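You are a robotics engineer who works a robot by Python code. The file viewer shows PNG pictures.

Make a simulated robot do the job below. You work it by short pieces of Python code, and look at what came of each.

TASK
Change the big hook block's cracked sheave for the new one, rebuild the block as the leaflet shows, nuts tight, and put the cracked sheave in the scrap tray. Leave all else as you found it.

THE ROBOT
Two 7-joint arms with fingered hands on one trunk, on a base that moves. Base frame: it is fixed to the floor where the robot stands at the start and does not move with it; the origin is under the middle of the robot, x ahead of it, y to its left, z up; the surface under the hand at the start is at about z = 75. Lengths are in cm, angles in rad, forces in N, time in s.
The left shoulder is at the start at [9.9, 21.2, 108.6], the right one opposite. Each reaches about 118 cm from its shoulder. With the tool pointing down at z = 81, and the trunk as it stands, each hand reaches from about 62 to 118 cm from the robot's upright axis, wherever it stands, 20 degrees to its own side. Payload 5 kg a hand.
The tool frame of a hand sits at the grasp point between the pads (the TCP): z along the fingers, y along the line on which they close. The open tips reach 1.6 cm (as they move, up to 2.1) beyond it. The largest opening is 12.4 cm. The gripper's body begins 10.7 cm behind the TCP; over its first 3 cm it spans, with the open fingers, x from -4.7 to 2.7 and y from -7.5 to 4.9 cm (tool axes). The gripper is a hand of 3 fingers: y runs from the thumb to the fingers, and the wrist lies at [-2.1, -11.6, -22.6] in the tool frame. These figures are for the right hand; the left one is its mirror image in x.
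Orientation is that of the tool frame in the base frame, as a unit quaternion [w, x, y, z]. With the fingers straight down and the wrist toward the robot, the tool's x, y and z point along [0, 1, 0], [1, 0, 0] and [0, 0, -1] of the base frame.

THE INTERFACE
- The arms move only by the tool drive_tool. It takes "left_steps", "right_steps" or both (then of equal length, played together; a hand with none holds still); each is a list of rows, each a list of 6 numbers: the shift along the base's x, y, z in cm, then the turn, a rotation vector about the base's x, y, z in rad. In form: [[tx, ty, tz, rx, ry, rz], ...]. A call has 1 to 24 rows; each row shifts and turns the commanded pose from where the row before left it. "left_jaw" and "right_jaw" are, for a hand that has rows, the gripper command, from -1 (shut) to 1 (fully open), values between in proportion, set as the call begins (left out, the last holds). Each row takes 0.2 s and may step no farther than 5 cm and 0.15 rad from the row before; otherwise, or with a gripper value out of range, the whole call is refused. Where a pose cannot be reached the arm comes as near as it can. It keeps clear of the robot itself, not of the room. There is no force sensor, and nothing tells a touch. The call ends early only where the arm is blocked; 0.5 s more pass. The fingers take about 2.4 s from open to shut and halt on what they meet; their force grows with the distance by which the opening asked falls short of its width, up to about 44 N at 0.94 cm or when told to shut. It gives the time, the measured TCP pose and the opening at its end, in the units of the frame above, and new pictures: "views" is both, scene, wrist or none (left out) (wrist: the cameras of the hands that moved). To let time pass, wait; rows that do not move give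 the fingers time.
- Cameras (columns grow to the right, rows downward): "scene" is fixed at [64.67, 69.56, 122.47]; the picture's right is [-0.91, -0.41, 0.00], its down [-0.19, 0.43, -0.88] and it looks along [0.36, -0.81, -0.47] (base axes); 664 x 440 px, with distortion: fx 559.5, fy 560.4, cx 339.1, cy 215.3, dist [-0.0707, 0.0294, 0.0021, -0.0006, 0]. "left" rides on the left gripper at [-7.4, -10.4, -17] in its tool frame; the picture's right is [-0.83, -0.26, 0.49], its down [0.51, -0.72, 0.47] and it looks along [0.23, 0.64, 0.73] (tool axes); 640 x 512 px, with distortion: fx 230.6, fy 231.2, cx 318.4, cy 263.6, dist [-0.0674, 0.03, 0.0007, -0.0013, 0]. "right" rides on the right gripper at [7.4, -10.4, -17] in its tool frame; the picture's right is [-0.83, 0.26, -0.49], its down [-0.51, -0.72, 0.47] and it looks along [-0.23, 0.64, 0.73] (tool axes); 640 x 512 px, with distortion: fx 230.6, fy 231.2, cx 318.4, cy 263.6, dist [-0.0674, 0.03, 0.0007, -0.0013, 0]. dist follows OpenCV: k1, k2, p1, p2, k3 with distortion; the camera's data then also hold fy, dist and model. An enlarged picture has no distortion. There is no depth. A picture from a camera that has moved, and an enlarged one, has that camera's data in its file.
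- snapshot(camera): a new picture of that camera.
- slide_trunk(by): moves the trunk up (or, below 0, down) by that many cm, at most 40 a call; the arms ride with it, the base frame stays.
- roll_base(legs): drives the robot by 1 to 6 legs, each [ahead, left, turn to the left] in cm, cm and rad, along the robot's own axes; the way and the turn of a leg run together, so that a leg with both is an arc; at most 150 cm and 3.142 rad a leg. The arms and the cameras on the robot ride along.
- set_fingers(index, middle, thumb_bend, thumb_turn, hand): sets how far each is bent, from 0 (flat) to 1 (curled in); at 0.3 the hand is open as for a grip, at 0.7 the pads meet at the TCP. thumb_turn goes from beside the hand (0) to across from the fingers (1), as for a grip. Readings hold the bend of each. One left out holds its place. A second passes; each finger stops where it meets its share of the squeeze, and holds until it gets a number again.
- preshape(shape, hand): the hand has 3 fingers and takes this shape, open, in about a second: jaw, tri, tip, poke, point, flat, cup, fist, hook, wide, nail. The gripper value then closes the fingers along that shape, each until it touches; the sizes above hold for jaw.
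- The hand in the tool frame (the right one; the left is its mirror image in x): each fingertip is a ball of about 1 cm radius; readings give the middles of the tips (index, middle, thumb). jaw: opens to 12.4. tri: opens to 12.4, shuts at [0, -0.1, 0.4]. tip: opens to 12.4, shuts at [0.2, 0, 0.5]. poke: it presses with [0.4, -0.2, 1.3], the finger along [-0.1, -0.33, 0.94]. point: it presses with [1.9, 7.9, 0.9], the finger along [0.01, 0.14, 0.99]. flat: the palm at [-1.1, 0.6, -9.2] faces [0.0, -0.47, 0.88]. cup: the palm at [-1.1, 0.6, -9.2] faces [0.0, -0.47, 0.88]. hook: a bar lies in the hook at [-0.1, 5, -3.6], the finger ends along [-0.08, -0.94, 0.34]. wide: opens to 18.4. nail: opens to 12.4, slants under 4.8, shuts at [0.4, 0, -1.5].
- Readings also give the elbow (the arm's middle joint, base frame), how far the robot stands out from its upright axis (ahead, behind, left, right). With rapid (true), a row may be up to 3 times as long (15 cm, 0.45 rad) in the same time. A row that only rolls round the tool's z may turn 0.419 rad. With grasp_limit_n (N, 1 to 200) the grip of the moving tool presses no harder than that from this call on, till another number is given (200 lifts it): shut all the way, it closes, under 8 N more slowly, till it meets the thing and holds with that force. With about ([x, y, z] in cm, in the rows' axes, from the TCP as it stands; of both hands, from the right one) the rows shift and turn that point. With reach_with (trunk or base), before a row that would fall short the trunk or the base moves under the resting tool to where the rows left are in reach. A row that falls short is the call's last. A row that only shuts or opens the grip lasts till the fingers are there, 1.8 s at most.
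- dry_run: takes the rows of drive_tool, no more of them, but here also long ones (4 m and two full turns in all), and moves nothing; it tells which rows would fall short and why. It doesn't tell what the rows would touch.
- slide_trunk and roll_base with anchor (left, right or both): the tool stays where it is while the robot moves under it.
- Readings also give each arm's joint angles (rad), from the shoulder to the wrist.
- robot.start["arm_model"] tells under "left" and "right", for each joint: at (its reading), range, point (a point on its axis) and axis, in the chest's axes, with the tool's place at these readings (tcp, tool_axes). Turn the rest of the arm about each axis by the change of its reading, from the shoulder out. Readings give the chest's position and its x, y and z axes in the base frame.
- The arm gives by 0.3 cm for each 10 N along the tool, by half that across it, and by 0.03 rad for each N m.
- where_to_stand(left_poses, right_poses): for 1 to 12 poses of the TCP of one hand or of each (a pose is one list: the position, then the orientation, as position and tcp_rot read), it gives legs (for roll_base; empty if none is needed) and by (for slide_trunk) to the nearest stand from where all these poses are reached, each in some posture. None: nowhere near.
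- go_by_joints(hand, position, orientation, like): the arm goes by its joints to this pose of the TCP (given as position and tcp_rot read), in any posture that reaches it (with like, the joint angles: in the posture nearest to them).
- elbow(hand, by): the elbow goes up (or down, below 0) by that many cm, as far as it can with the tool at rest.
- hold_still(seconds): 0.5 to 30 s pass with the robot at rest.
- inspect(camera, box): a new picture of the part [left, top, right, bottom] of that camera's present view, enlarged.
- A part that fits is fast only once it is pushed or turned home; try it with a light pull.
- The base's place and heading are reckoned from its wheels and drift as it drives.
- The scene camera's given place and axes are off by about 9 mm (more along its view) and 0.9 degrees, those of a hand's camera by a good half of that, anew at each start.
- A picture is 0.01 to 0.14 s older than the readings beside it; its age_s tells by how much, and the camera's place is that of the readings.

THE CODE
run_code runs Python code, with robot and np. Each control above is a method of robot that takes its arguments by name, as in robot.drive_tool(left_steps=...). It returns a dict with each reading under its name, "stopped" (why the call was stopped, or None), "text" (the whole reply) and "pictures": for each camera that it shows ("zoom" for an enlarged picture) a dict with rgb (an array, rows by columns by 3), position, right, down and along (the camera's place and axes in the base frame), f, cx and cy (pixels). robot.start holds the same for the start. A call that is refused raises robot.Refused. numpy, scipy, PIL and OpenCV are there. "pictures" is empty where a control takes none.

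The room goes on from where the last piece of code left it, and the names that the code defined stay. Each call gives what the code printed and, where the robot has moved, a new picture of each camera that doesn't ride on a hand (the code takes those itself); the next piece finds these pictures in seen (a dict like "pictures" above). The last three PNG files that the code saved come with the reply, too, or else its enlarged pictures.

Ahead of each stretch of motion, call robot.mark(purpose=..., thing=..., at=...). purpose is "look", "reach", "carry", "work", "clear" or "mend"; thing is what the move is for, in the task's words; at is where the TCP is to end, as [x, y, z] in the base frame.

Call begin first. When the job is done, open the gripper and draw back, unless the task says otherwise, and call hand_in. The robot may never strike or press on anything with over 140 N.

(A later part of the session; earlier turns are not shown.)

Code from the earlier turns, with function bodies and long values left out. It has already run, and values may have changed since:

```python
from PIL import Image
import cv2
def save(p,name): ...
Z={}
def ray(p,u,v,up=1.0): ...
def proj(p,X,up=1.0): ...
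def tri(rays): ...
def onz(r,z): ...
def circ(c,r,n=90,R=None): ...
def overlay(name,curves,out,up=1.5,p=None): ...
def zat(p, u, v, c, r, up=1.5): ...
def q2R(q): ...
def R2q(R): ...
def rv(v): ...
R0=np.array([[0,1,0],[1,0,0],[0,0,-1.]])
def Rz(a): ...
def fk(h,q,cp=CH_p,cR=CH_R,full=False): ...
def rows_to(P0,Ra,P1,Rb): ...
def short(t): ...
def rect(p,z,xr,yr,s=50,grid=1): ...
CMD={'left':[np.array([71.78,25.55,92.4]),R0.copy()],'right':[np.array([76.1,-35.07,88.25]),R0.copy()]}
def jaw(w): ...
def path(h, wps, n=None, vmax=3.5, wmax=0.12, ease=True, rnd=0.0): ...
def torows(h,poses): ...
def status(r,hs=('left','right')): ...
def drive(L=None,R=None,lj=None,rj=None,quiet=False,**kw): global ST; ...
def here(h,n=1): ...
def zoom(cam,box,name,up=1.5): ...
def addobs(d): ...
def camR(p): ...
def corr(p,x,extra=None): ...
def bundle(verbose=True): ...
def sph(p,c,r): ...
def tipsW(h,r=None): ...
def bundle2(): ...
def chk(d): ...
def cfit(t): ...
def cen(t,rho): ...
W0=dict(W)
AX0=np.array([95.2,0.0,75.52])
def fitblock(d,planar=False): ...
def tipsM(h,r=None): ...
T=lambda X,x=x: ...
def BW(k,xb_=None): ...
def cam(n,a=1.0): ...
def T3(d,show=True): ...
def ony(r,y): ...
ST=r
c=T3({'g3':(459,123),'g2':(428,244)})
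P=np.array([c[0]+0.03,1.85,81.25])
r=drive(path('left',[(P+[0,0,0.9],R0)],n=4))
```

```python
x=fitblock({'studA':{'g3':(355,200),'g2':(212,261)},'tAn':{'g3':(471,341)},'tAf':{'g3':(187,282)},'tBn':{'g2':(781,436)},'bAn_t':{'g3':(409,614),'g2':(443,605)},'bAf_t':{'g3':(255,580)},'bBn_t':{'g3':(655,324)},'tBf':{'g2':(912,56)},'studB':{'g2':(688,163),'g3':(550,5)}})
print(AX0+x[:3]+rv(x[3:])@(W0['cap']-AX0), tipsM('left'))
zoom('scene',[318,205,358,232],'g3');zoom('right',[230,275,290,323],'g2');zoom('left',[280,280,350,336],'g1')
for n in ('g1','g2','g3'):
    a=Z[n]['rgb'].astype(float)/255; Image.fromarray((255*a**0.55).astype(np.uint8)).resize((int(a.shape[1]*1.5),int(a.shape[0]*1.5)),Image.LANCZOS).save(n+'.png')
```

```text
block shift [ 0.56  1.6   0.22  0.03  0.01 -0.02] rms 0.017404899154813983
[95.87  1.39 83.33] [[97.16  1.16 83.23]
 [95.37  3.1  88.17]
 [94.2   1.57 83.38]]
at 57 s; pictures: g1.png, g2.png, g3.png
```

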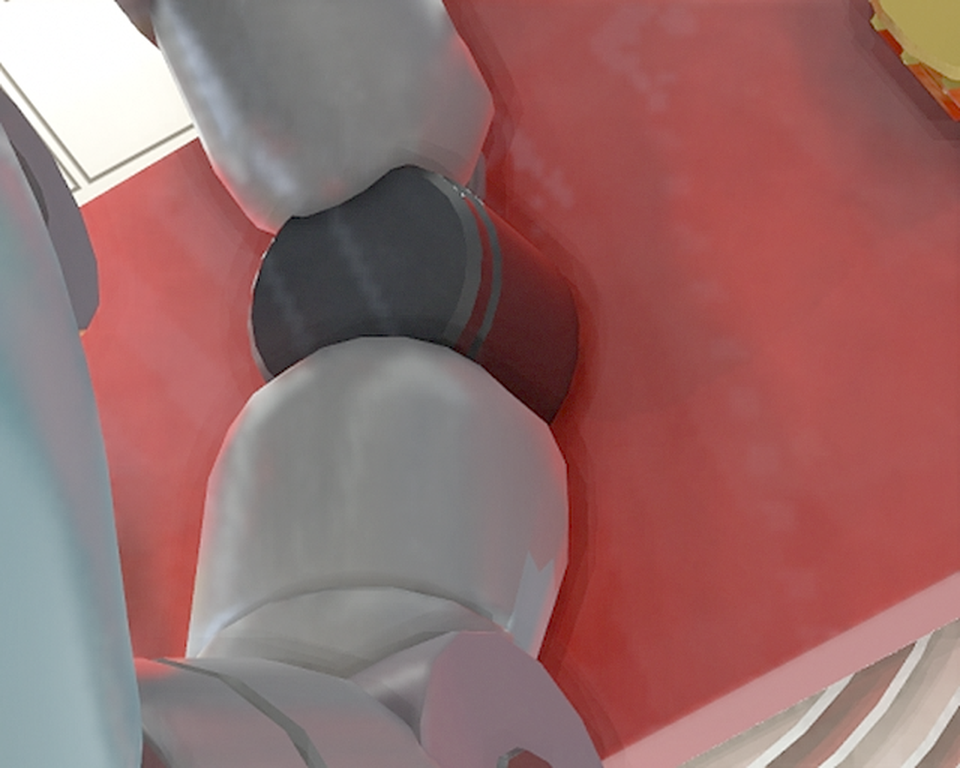

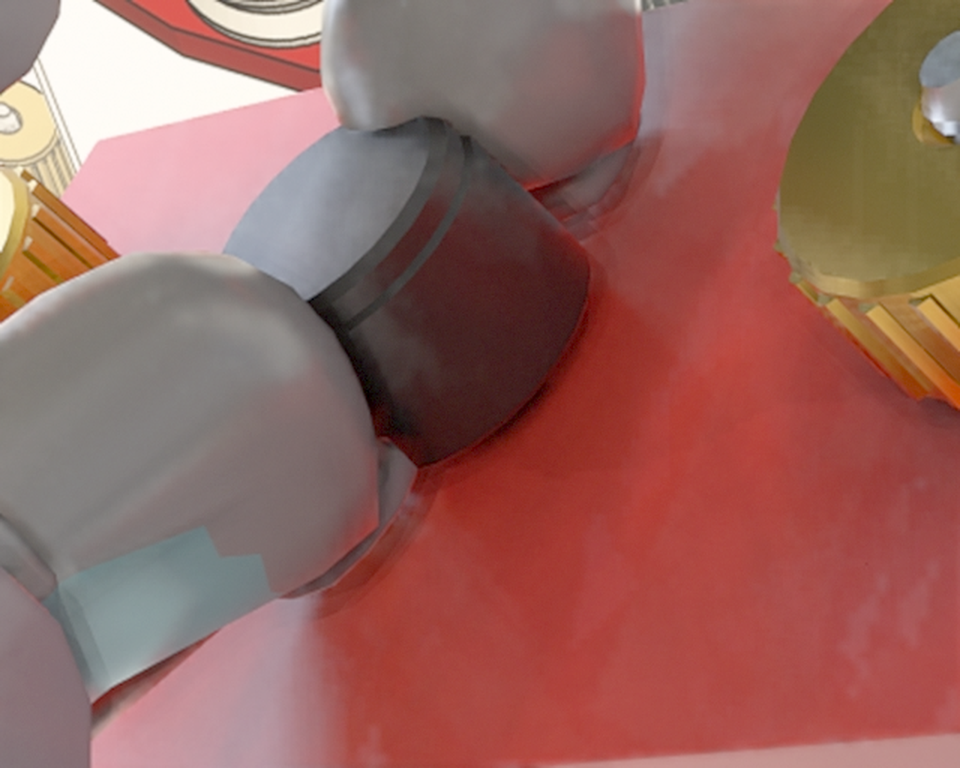

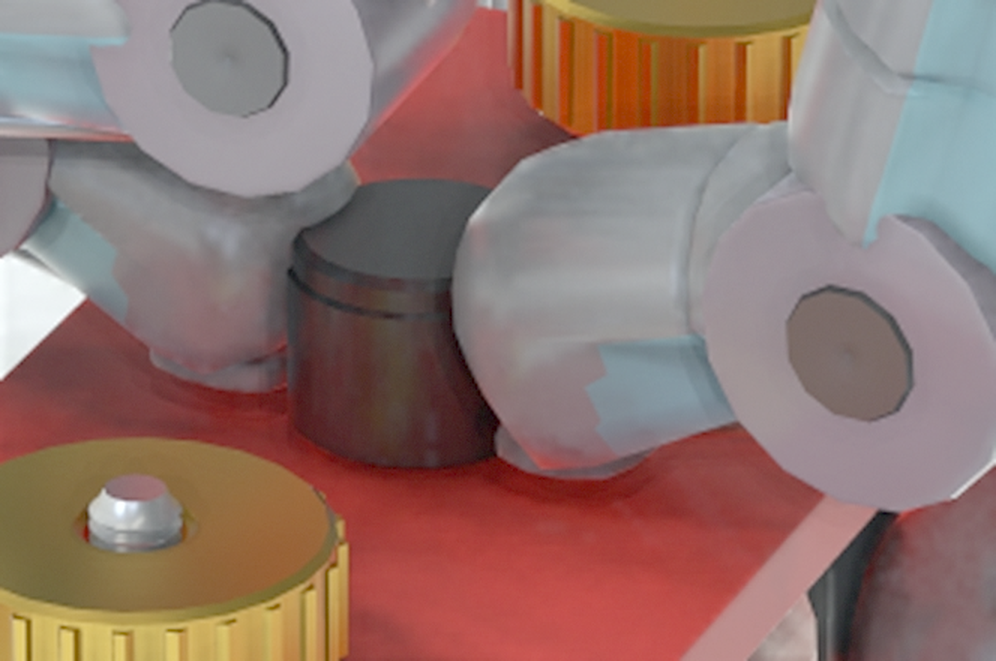

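```python
PHc=CMD['right'][0].copy(); RHc=CMD['right'][1].copy()
robot.mark(purpose='work',thing='hold the block down while the cap is pulled',at=list(PHc-[0,0,0.5]))
r=drive(None,here('right',2)+path('right',[(PHc-[0,0,0.5],rv([-0.05,0,0])@RHc)],n=4),rj=1.6,grasp_limit_n=200); status(r,['left'])
zoom('scene',[295,200,385,285],'g1')
r=drive(path('left',[(P+[0,0,1.3],R0)],n=2)); status(r,['right'])
zoom('right',[190,255,330,367],'g2');zoom('scene',[295,200,385,285],'g3')
```

```text
right t 59.0 P [95.89 -3.7  78.29] dP [0.03 0.21 0.49] dR [11. -2. -0.] w 2.25 tips [[0.9, 1.99, 0.51], [-1.65, 2.08, 0.52], [0.21, -2.38, 0.29]]
left t 59.0 P [95.66  1.84 81.95] dP [-0.07 -0.01 -0.2 ] dR [3. 0. 0.] w 0.43 tips [[-0.45, 1.4, -1.33], [1.29, -0.25, -7.07], [-0.21, -1.44, -1.51]]
left t 60.1 P [95.57  1.92 82.7 ] dP [-0.16  0.07  0.15] dR [ 1. -1.  0.] w 0.44 tips [[-0.45, 1.4, -1.33], [1.29, -0.25, -7.07], [-0.28, -1.41, -1.62]]
right t 60.1 P [95.85 -3.74 78.24] dP [-0.01  0.17  0.44] dR [ 1. -2. -0.] w 2.25 tips [[0.9, 1.99, 0.51], [-1.54, 2.08, 0.49], [0.21, -2.38, 0.29]]
at 60 s; pictures: scene, g1.png, g2.png, g3.png
```

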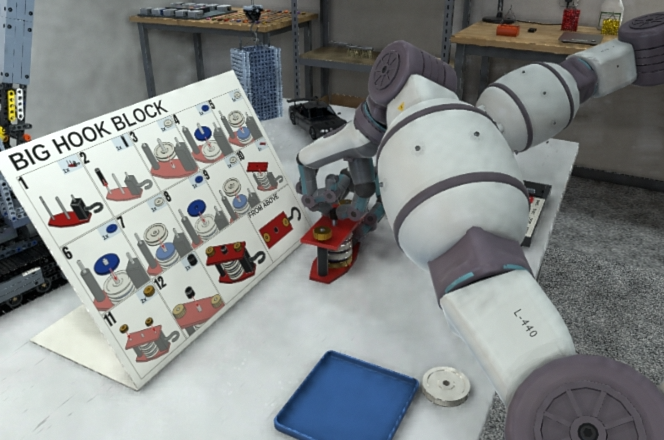

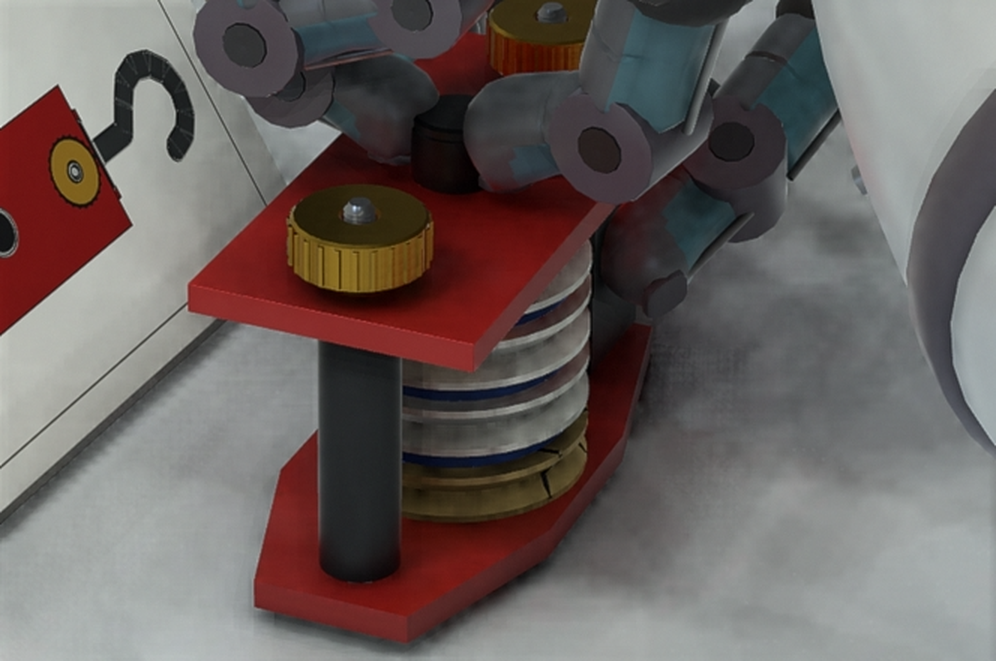

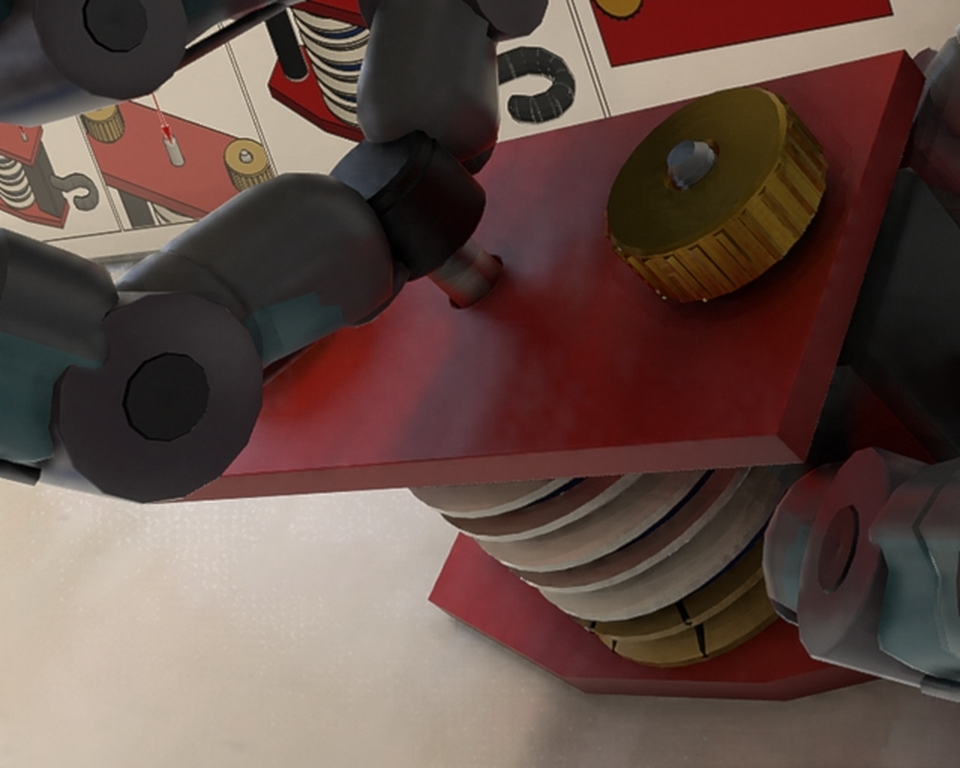

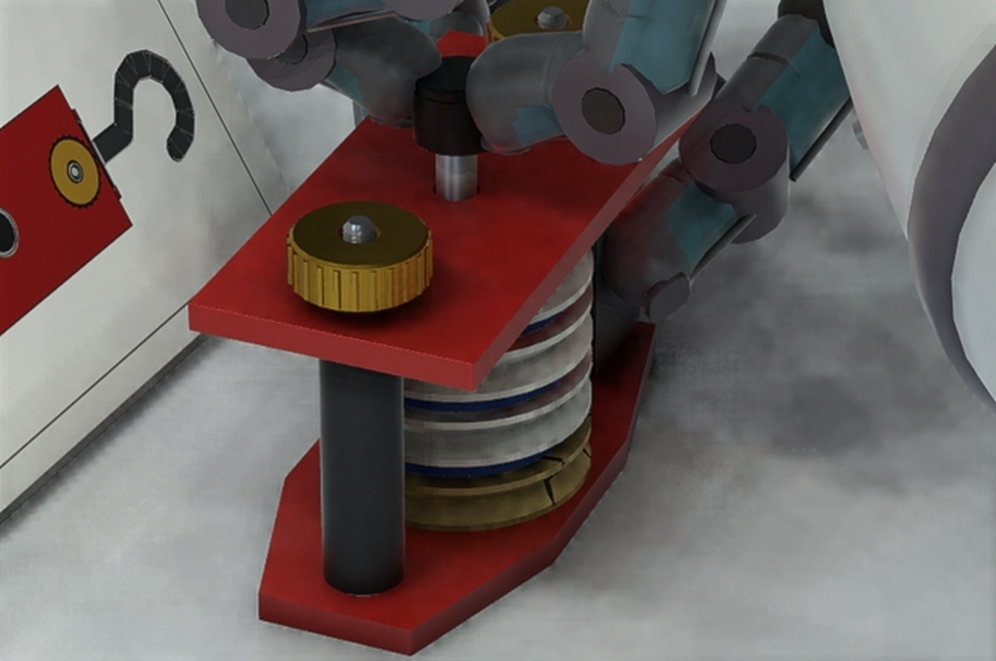

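```python
print('DIP',ony(ray(cam('g3'),603,110,1.5),2.7),ony(ray(cam('g2'),166,396,1.5),0.4),'cap foot',zat(cam('g3'),448,154,[95.8,1.5],0.88))
PC=np.array([95.0,24.0,75.0])
robot.mark(purpose='carry',thing='cap',at=list(PC))
pl_=path('left',[([95.73,1.85,85.5],R0),([95.5,10,86.0],R0),([95.0,24,81],R0),(PC+[0,0,0.9],R0)],n=14,rnd=0.5)
r=drive(pl_,None,grasp_limit_n=15)
r=drive(None,path('right',[(PHc-[0,0,0.15],RHc)],n=2))
zoom('scene',[215,290,335,370],'g3');zoom('left',[265,265,365,345],'g1')
```

```text
DIP [92.17  2.7  84.76] [91.47  0.4  85.18] cap foot [95.56  2.35 82.91]
left t 63.9 P [94.81 24.07 76.01] dP [-0.19  0.07  0.11] dR [0. 0. 0.] w 0.48 tips [[-0.59, 1.42, -1.37], [1.29, -0.25, -7.07], [-0.24, -1.42, -1.63]]
right t 64.8 P [95.81 -3.76 78.29] dP [-0.05  0.15  0.14] dR [-4. -0. -1.] w 2.26 tips [[0.9, 1.99, 0.51], [-1.46, 2.17, 0.37], [0.13, -2.4, 0.27]]
at 65 s; pictures: scene, g3.png, g1.png
```

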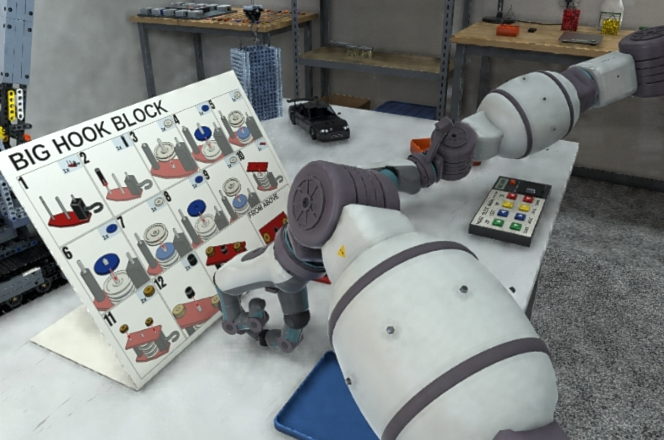

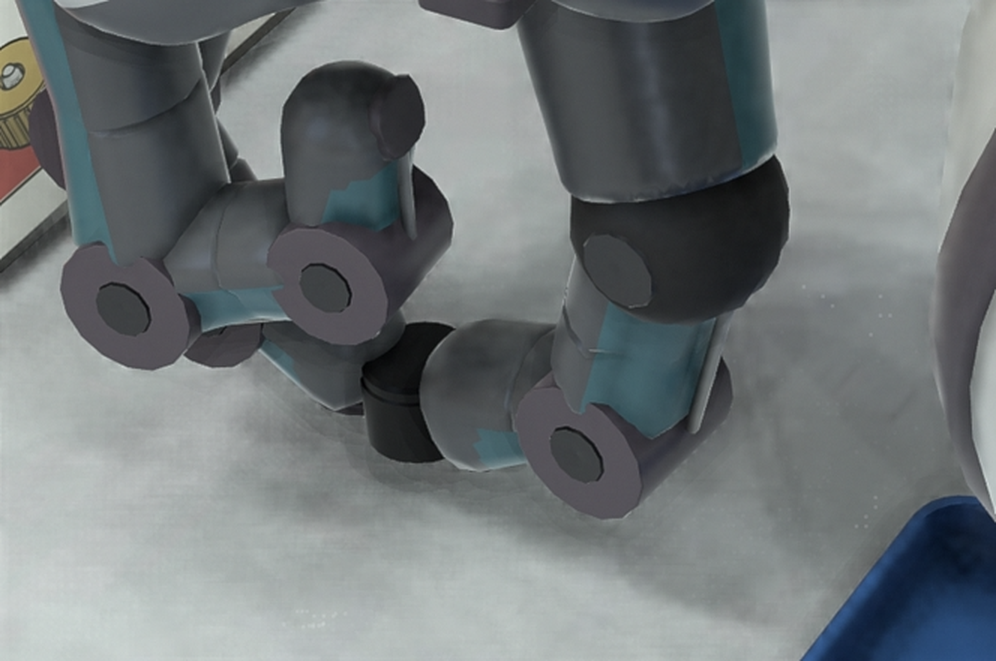

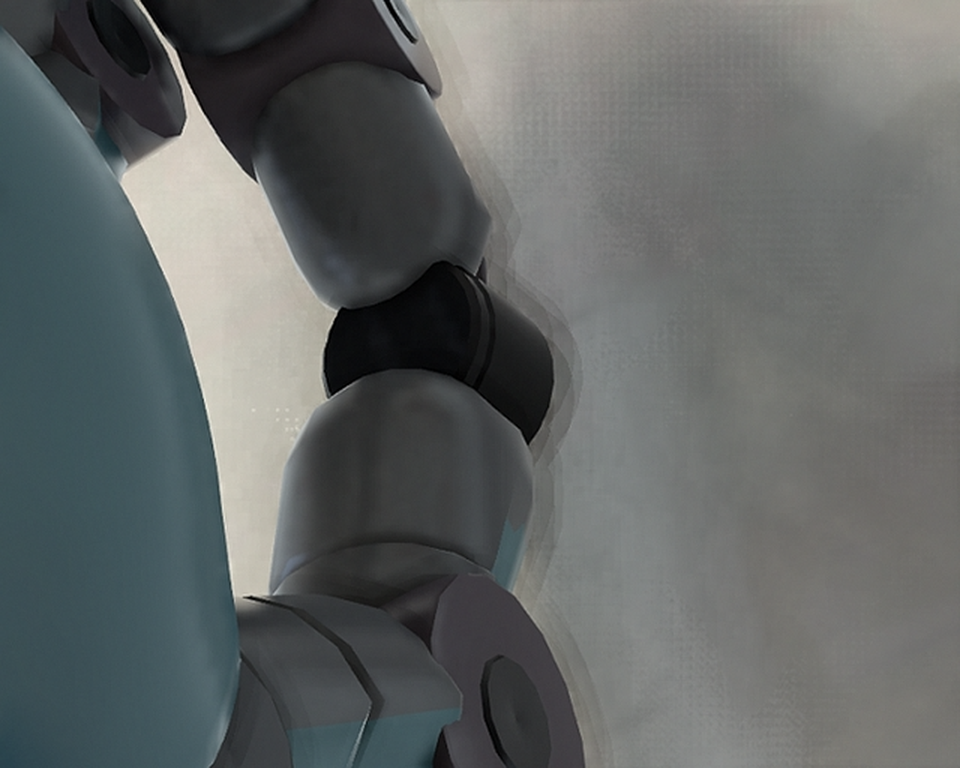

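```python
def armpts(h,r=None):
    r=r or ST
    return fk(h,r[h+'_joint angles'],np.array(r['chest position']),np.array(r['chest axes']).T,True)
P_,R_,pts,ax=armpts('left'); print(P_,pts,ST['left_joint angles'],ST['left_elbow'],ST['chest position'])
print(T3({'g3':(410,356),'g1':(397,347)}))
print(ST['text'])
```

```text
[94.93 24.03 75.88] [[ 17.86  12.74 108.66]
 [ 17.86  21.12 108.66]
 [ 26.17  30.6  101.79]
 [ 48.47  50.8   86.64]
 [ 61.27  44.35  89.32]
 [ 83.34  26.14  98.44]
 [ 86.65  26.15  94.05]] [1.511, 0.721, -0.785, 1.691, 0.682, -1.37, 0.668] [48.76, 51.1, 86.97] [16.25, -0.05, 109.84]
[95.19 23.72 77.37] [0.1 0.1]
[95.19 23.72 77.37]
t: 64.8
left_position: [94.86, 24.09, 75.98]
left_tcp_rot: [0.0, 0.707, 0.707, 0.0]
left_grip_width: 0.48
left_shape: nail
left_bend: [0.74, 1.0, 0.51, 1.0]
left_fingertips: [[-0.59, 1.42, -1.37], [1.29, -0.25, -7.07], [-0.24, -1.42, -1.63]]
left_joint angles: [1.511, 0.721, -0.785, 1.691, 0.682, -1.37, 0.668]
left_elbow: [48.76, 51.1, 86.97]
right_position: [95.81, -3.76, 78.29]
right_tcp_rot: [-0.38, 0.594, 0.602, 0.375]
right_grip_width: 2.26
right_shape: jaw
right_bend: [0.63, 0.63, 0.61, 1.0]
right_fingertips: [[0.9, 1.99, 0.51], [-1.46, 2.17, 0.37], [0.13, -2.4, 0.27]]
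right_joint angles: [-1.159, 2.347, 1.412, 1.56, 2.531, -0.087, 0.148]
right_elbow: [52.93, -52.54, 100.36]
right joints allow a turn about the tool's z of: [0.524, 0.0]
trunk travel left (down, up): [-27.5, 28.8]
robot x, y, heading: [7.44, -0.13, 0.0]
stands out: [95.0, 29.7, 60.6, 61.5]
chest position: [16.25, -0.05, 109.84]
chest axes: [[0.8073, 0.0, -0.5902], [0.0, 1.0, 0.0], [0.5902, 0.0, 0.8073]]
at 65 s; pictures: none, as the robot has not moved
```

```python
PC=np.array([95.0,24.0,74.85])
r=drive(path('left',[(PC,R0)],n=3))
robot.mark(purpose='clear',thing='cap',at=list(PC+[0,0,4]))
r=drive(here('left',3),lj=3.2)
zoom('scene',[235,310,295,350],'g4'); zoom('left',[265,265,365,345],'capL')
def npose(c,psi,z,off):
    R=Rz(psi)@R0; P=np.array([c[0],c[1],z])-R@np.array([off[0],off[1],0]); return P,R
OFFN=[-0.38,0.0]
cA=np.array([95.65,6.15])
robot.mark(purpose='reach',thing='near nut',at=list(npose(cA,-0.9,84,OFFN)[0]))
pl_=path('left',[(PC+[0,0,3.5],R0),([95.3,15,85],Rz(-0.45)@R0),npose(cA,-0.9,84.0,OFFN)],n=13,rnd=0.5)
r=drive(pl_,lj=3.8)
zoom('left',[250,255,390,367],'g1');zoom('scene',[290,195,380,255],'g3');zoom('right',[190,255,330,367],'g2')
```

```text
left t 65.9 P [95.02 23.99 74.91] dP [ 0.02 -0.01  0.06] dR [0. 0. 0.] w 0.48 tips [[-0.59, 1.42, -1.37], [1.29, -0.25, -7.07], [-0.24, -1.42, -1.63]]
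left t 67.6 P [95.02 23.99 74.88] dP [ 0.02 -0.01  0.03] dR [0. 0. 0.] w 3.2 tips [[-0.38, 2.61, -1.43], [1.29, -0.57, -5.58], [-0.13, -2.66, -1.73]]
left t 70.8 P [96.01  6.43 83.97] dP [ 0.06  0.04 -0.03] dR [ 5. -2.  2.] w 3.82 tips [[-0.41, 2.95, -1.37], [1.29, -0.57, -5.58], [-0.27, -2.92, -1.66]]
at 71 s; pictures: scene, g1.png, g3.png, g2.png
```

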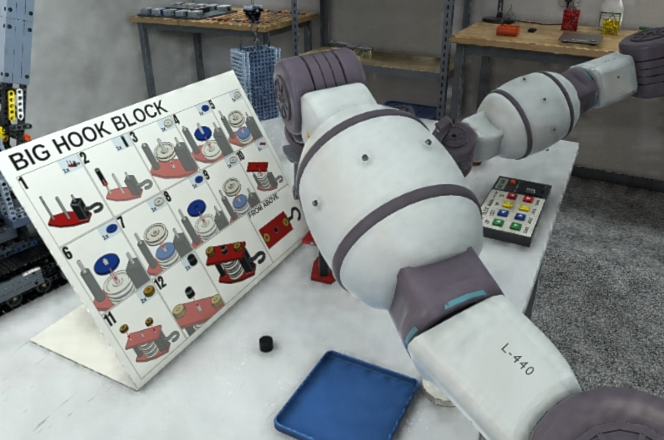

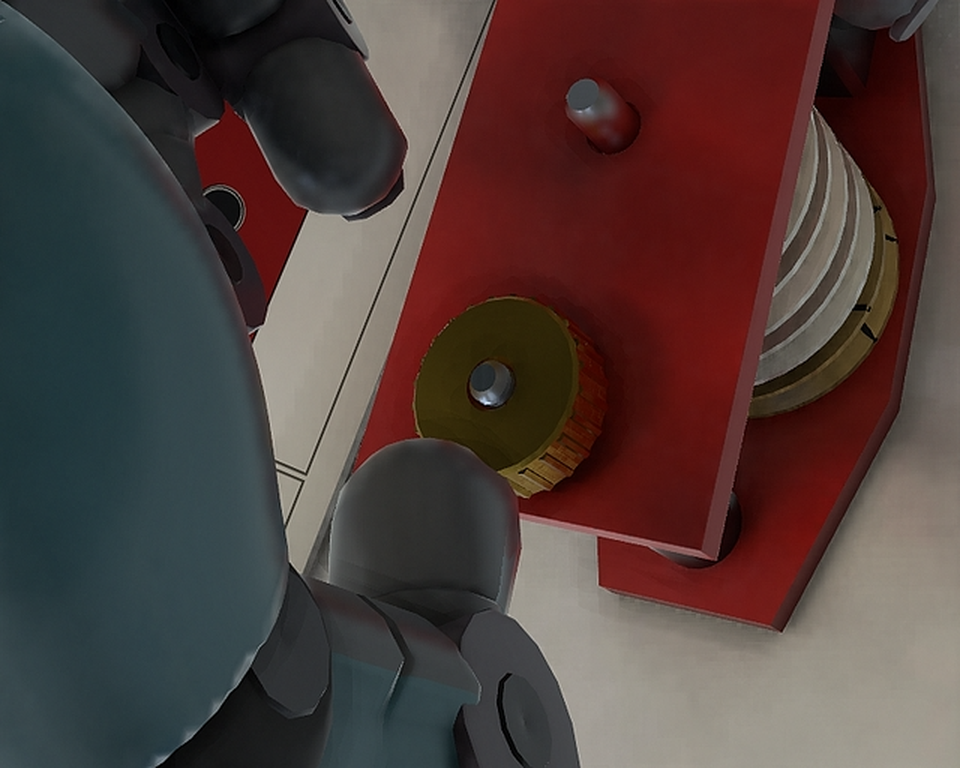

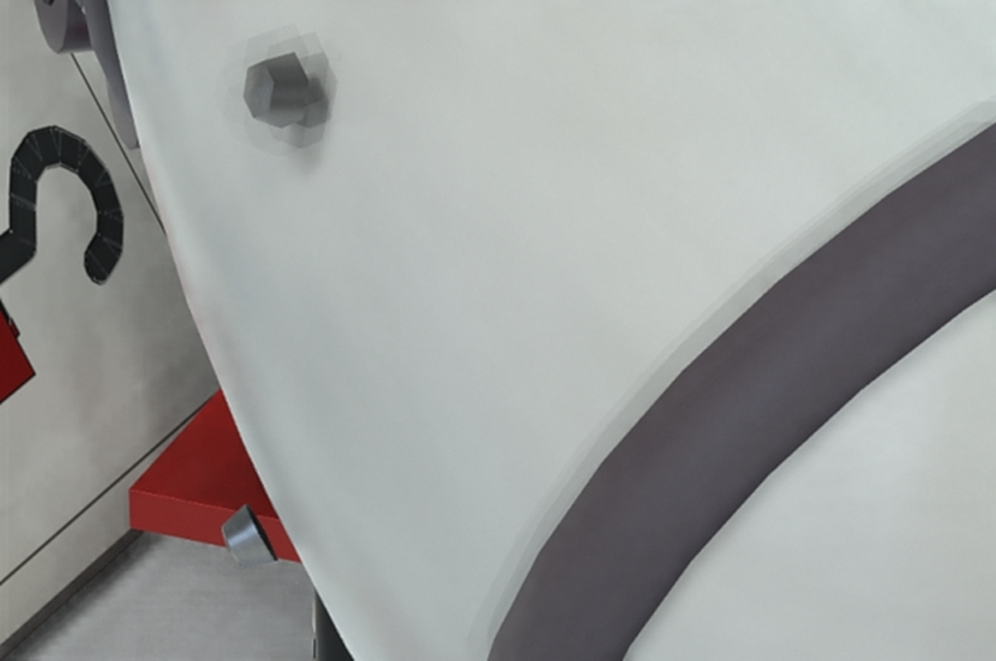

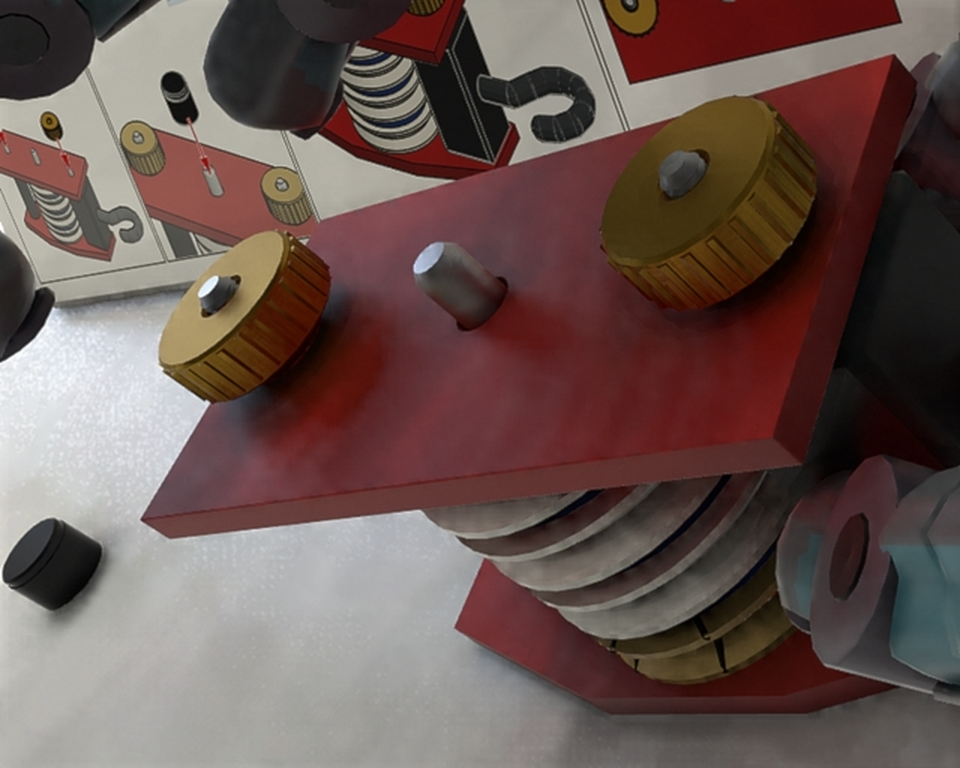

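```python
sA=T3({'g1':(485,378),'g2':(208,288)}); ax_=T3({'g1':(582,95),'g2':(428,258)}); T3({'g1':(701,551),'g2':(141,519)})
print(onz(ray(cam('g1'),485,378,1.5),83.29),onz(ray(cam('g2'),208,288,1.5),83.29),onz(ray(cam('g2'),676,167,1.5),83.29),onz(ray(cam('g3'),130,489,1.5),81.66))
print('LN',onz(ray(cam('g2'),630,9,1.5),W0['LN'][2])-W0['LN'])
def arc(c,p0,p1,z0,z1,off,step=0.15):
    n=int(np.ceil(abs(p1-p0)/step-1e-6)); return [npose(c,p0+(p1-p0)*k/n,z0+(z1-z0)*k/n,off) for k in range(1,n+1)]
for p1 in (2.4,-2.6):
    rows=torows('left',[npose(cA,-0.9,81.5,OFFN)]+arc(cA,-0.9,p1,81.5,81.5,OFFN,0.2))
    print(short(robot.dry_run(left_steps=rows)['text']))
```

```text
[95.39  6.26 83.31] [0.02 0.02]
[95.64  1.64 82.79] [0.01 0.01]
[92.45  7.54 81.63] [0.03 0.03]
[95.39  6.26 83.29] [95.44  6.33 83.29] [95.84 -3.49 83.29] [98.28  7.6  81.66]
LN [-0.03  5.43  0.  ]
every row is in reach
every row is in reach
at 71 s; pictures: scene
```

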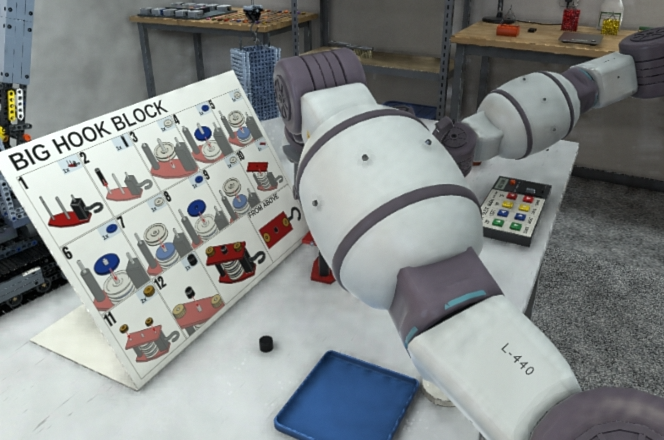

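```python
cA=np.array([95.42,6.24])
r=drive(path('left',[npose(cA,-0.9,83.0,OFFN),npose(cA,-0.9,81.55,OFFN)],n=4))
robot.mark(purpose='work',thing='unscrew the near nut',at=list(npose(cA,0.9,81.6,OFFN)[0]))
r=drive(here('left',2),lj=0,grasp_limit_n=35)
zoom('left',[250,255,390,367],'g1'); zoom('right',[170,265,270,345],'g4')
r=drive(arc(cA,-0.9,0.9,81.55,81.62,OFFN)); status(r,['right'])
zoom('left',[250,255,390,367],'g2');zoom('right',[170,265,270,345],'g3')
a=np.hstack([Z['g1']['rgb'],Z['g2']['rgb']]);b=np.hstack([Z['g4']['rgb'],Z['g3']['rgb']])
Image.fromarray(np.vstack([a,b])).save('o1.png')
zoom('scene',[290,195,380,255],'g5')
```

```text
left t 72.6 P [95.65  6.54 81.68] dP [-0.07  0.06  0.13] dR [ 5. -2.  4.] w 3.82 tips [[-0.41, 2.95, -1.37], [1.29, -0.57, -5.58], [-0.27, -2.92, -1.66]]
left t 74.5 P [95.63  6.59 81.55] dP [-0.09  0.11  0.  ] dR [ 4. -1.  8.] w 1.87 tips [[-0.63, 1.89, -1.41], [1.32, -0.45, -6.63], [-0.29, -2.06, -1.68]]
left t 77.4 P [95.11  6.53 81.74] dP [-0.01  0.05  0.12] dR [-1. -4.  0.] w 1.73 tips [[-1.01, 1.85, -1.42], [1.26, -0.31, -7.07], [-0.29, -2.06, -1.68]]
right t 77.4 P [96.01 -3.85 78.24] dP [0.15 0.06 0.09] dR [-2. -3. -4.] w 2.26 tips [[0.7, 2.04, 0.47], [-1.56, 2.03, 0.37], [0.07, -2.34, 0.29]]
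at 77 s; pictures: scene, g3.png, o1.png, g5.png
```

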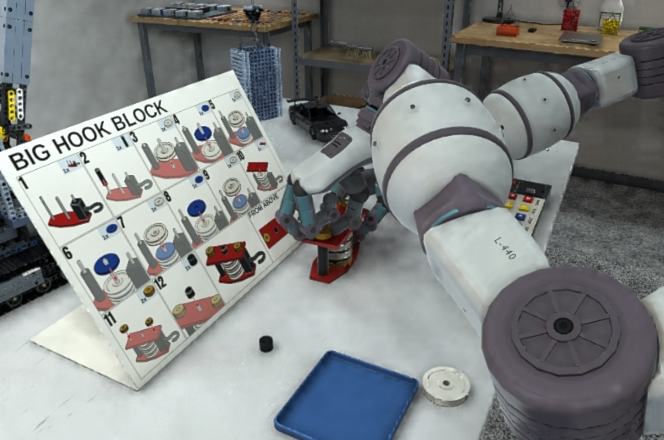

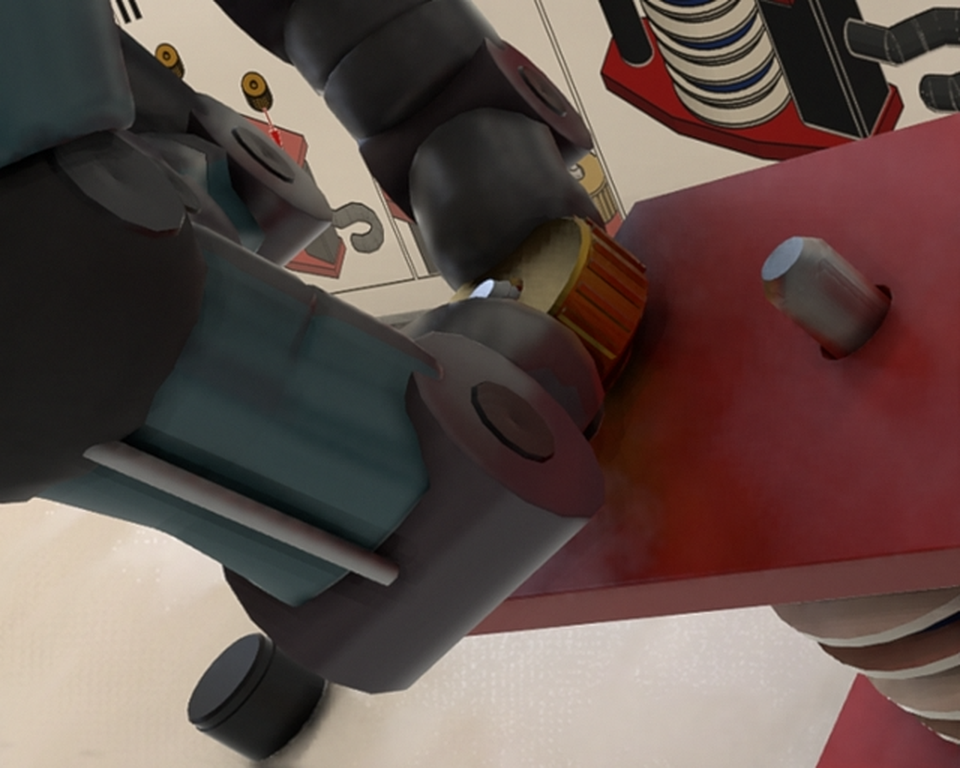

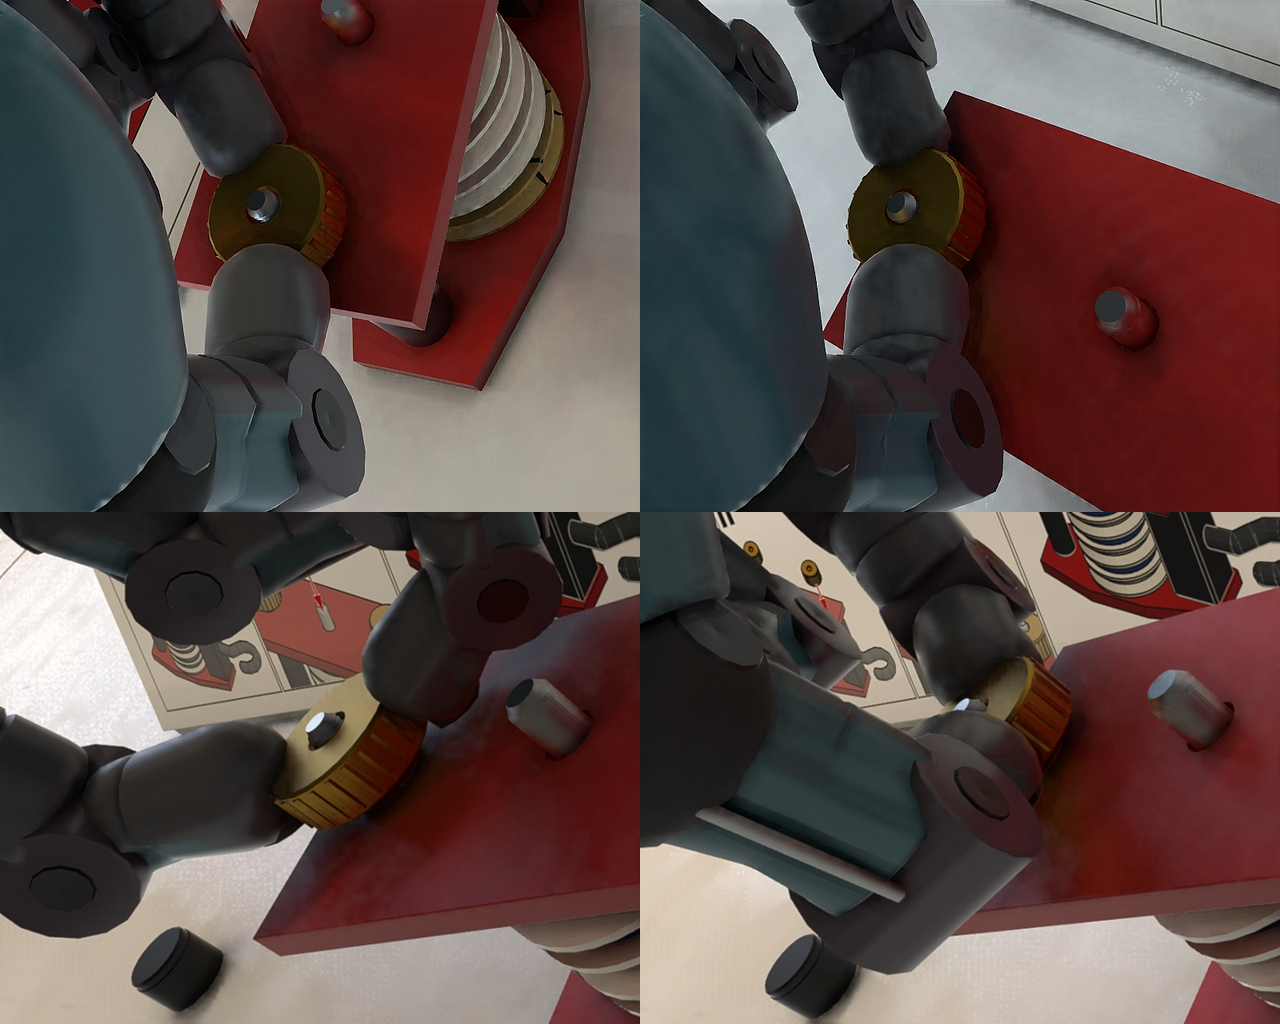

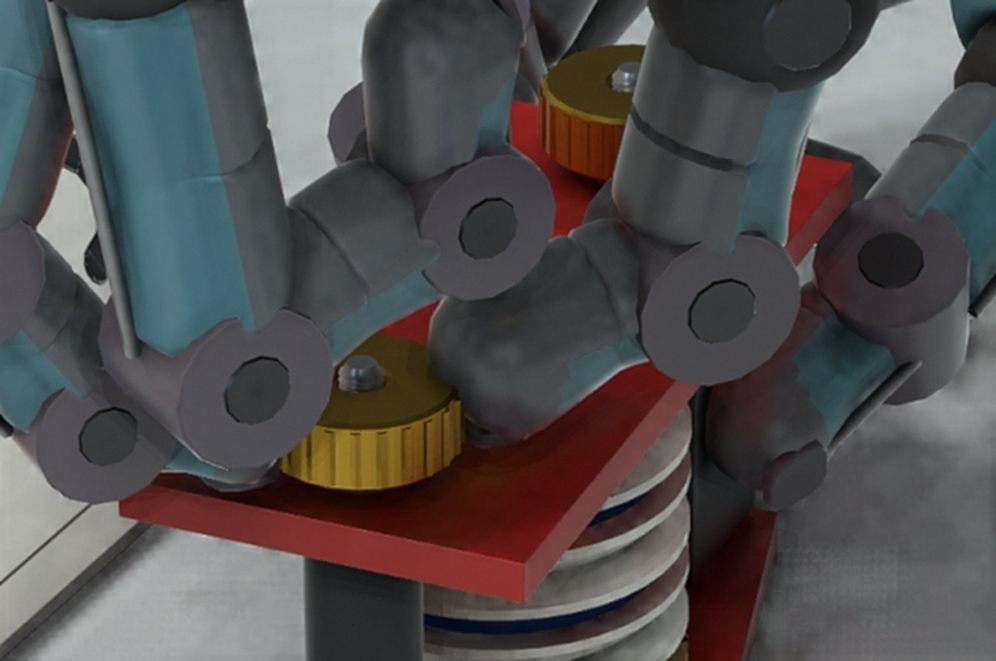

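```python
def unwrap(p,c,r,z0,z1,a0=0,a1=360,s=150):
    an=np.radians(np.arange(a0,a1,0.33)); zs=np.arange(z1,z0,-1/s); A,Zz=np.meshgrid(an,zs)
    P=np.stack([c[0]+r*np.cos(A).ravel(),c[1]+r*np.sin(A).ravel(),Zz.ravel()],1)
    uv=proj(p,P).reshape(A.shape+(2,)).astype(np.float32)
    im=cv2.remap(p['rgb'],uv[...,0],uv[...,1],cv2.INTER_CUBIC); im=(255*(im/255.)**0.6).astype(np.uint8)
    for a in range(a0,a1,15):
        u=int((a-a0)/0.33); cv2.line(im,(u,0),(u,12),(0,255,0),1); cv2.putText(im,str(a),(u,24),0,0.35,(0,255,0),1)
    return im
ims=[]
for n,uv in (('g4',(316*1.5,(722-512)*1.5)),('g3',(486,289)),('g1',(257*1.5,200*1.5)),('g2',(257*1.5,203*1.5)),('g5',(360,363))):
    c=onz(ray(cam(n),*uv,1.5),83.29); print(n,c)
    ims.append(unwrap(cam(n),c,1.33,81.9,83.3,60,360,130))
Image.fromarray(np.vstack(ims)).save('o1.png')
zoom('left',[285,280,335,320],'g6')
```

```text
g4 [95.31  6.36 83.29]
g3 [95.68  6.08 83.29]
g1 [95.22  6.17 83.29]
g2 [95.49  6.16 83.29]
g5 [95.69  5.91 83.29]
at 77 s; pictures: o1.png, g6.png
```

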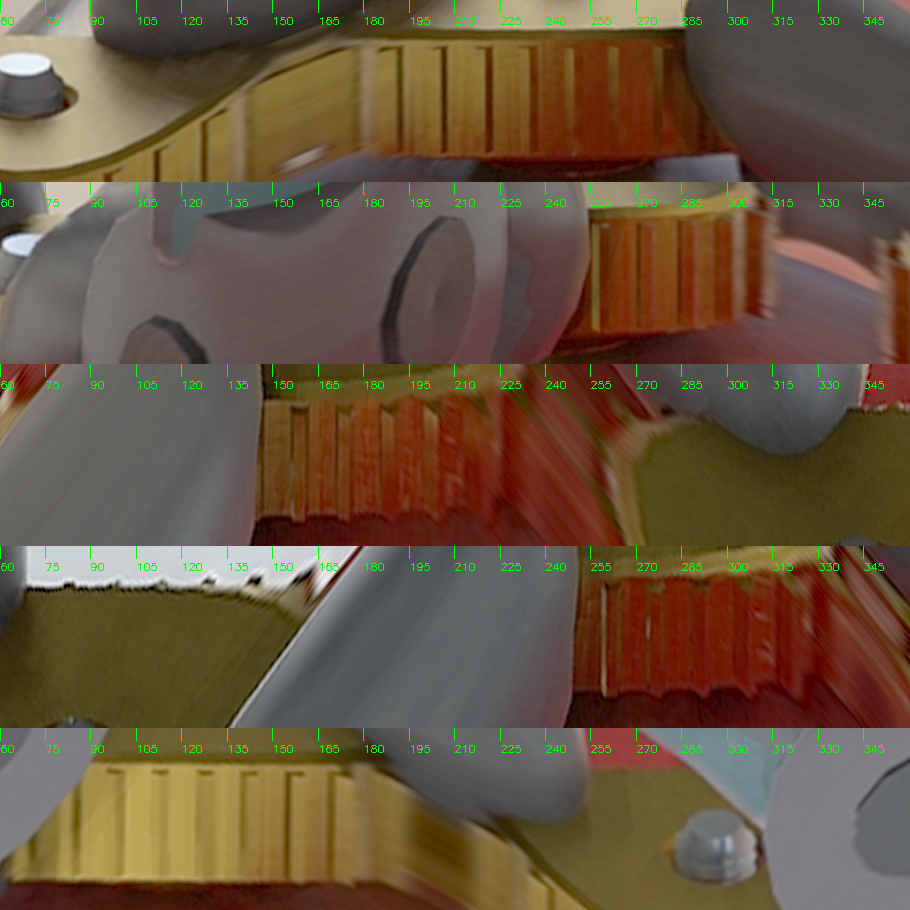

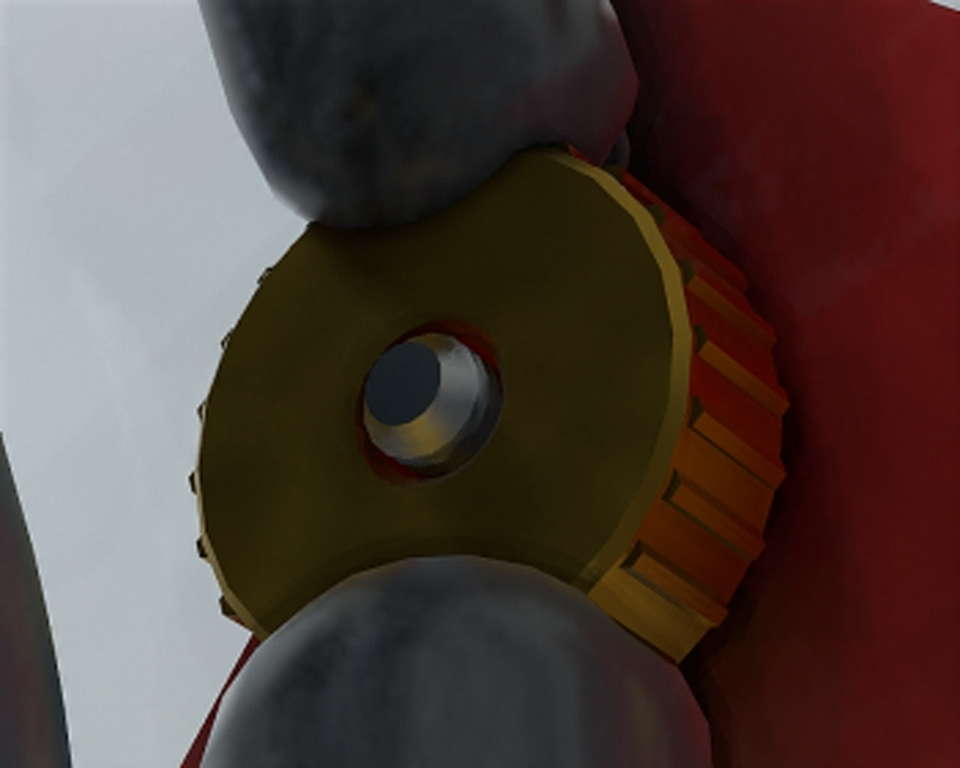

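```python
Rt=q2R(ST['left_tcp_rot']); Pt=np.array(ST['left_position'])
def dip(a,b,h=1.15):
    o1,d1=ray(cam('g5'),*a,1.5); o2,d2=ray(cam('g3'),*b,1.5)
    X,e=tri([(o1-h*Rt[:,0],d1),(o2+h*Rt[:,0],d2)]); print(X,e,'tool',Rt.T@(X-Pt)); return X
X=dip((721,311),(513,422)); dip((108,436),(545,90))
p=cam('g5'); Rd=np.stack([Rt[:,1],Rt[:,2],Rt[:,0]],1)
overlay('g5',[circ(X+1.15*Rt[:,0],1.15,R=Rd)],'o1.png',p=p)
```

```text
[92.31  3.04 83.9 ] [0.05977653789244392, 0.05977653789246728] tool [ 0.02 -4.47 -2.17]
[98.32  8.76 83.45] [0.19712358790848022, 0.19712358790848128] tool [-1.14  3.74 -1.71]
at 77 s; pictures: o1.png
```

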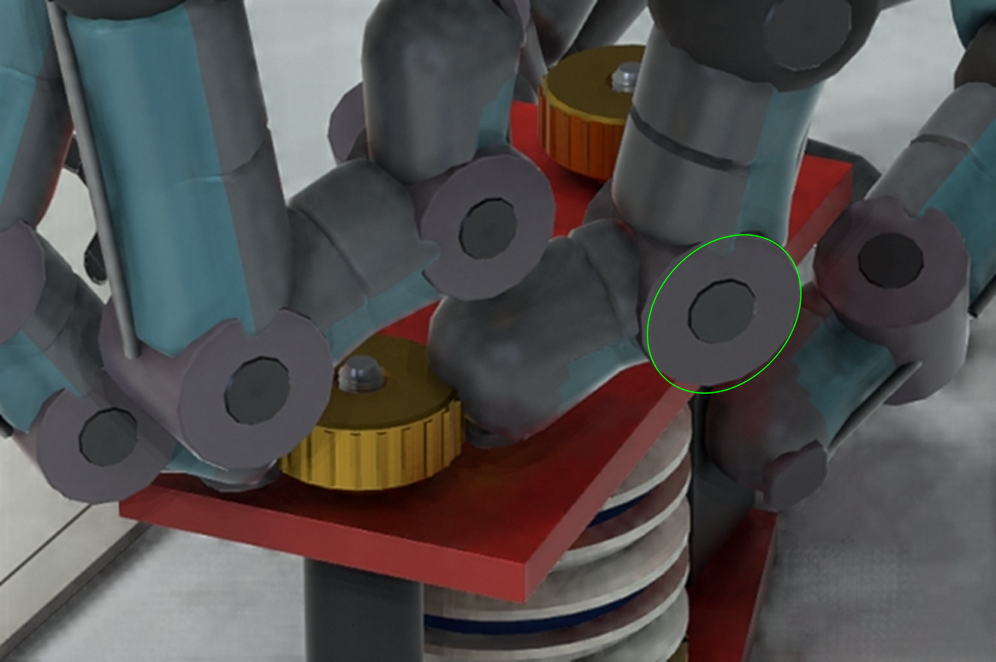

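```python
OFFN=[-0.55,0.0]; cA=np.array([95.42,6.22])
robot.mark(purpose='work',thing='unscrew the near nut',at=list(npose(cA,2.4,82.0,OFFN)[0]))
r=drive(arc(cA,0.9,1.2,81.62,81.95,OFFN)+arc(cA,1.2,2.4,81.95,82.0,OFFN),grasp_limit_n=15); status(r,['right'])
print(r['left_joint angles'],r['left_elbow'])
zoom('left',[285,280,335,320],'g1');zoom('right',[170,265,270,345],'g3');zoom('scene',[305,210,355,243],'g5')
```

```text
left t 80.1 P [95.05  5.69 82.21] dP [ 0.   -0.12  0.21] dR [-4. -2. -2.] w 1.73 tips [[-0.5, 1.89, -1.41], [1.34, -0.25, -7.1], [-0.43, -2.15, -1.58]]
right t 80.1 P [95.99 -3.89 78.23] dP [0.13 0.02 0.08] dR [-1. -2. -3.] w 2.26 tips [[0.7, 2.04, 0.47], [-1.35, 2.13, 0.36], [-0.05, -2.44, 0.29]]
[2.37, 0.01, -2.204, 0.773, 2.084, -1.922, 3.012] [65.49, 19.0, 115.55]
at 80 s; pictures: scene, g1.png, g3.png, g5.png
```

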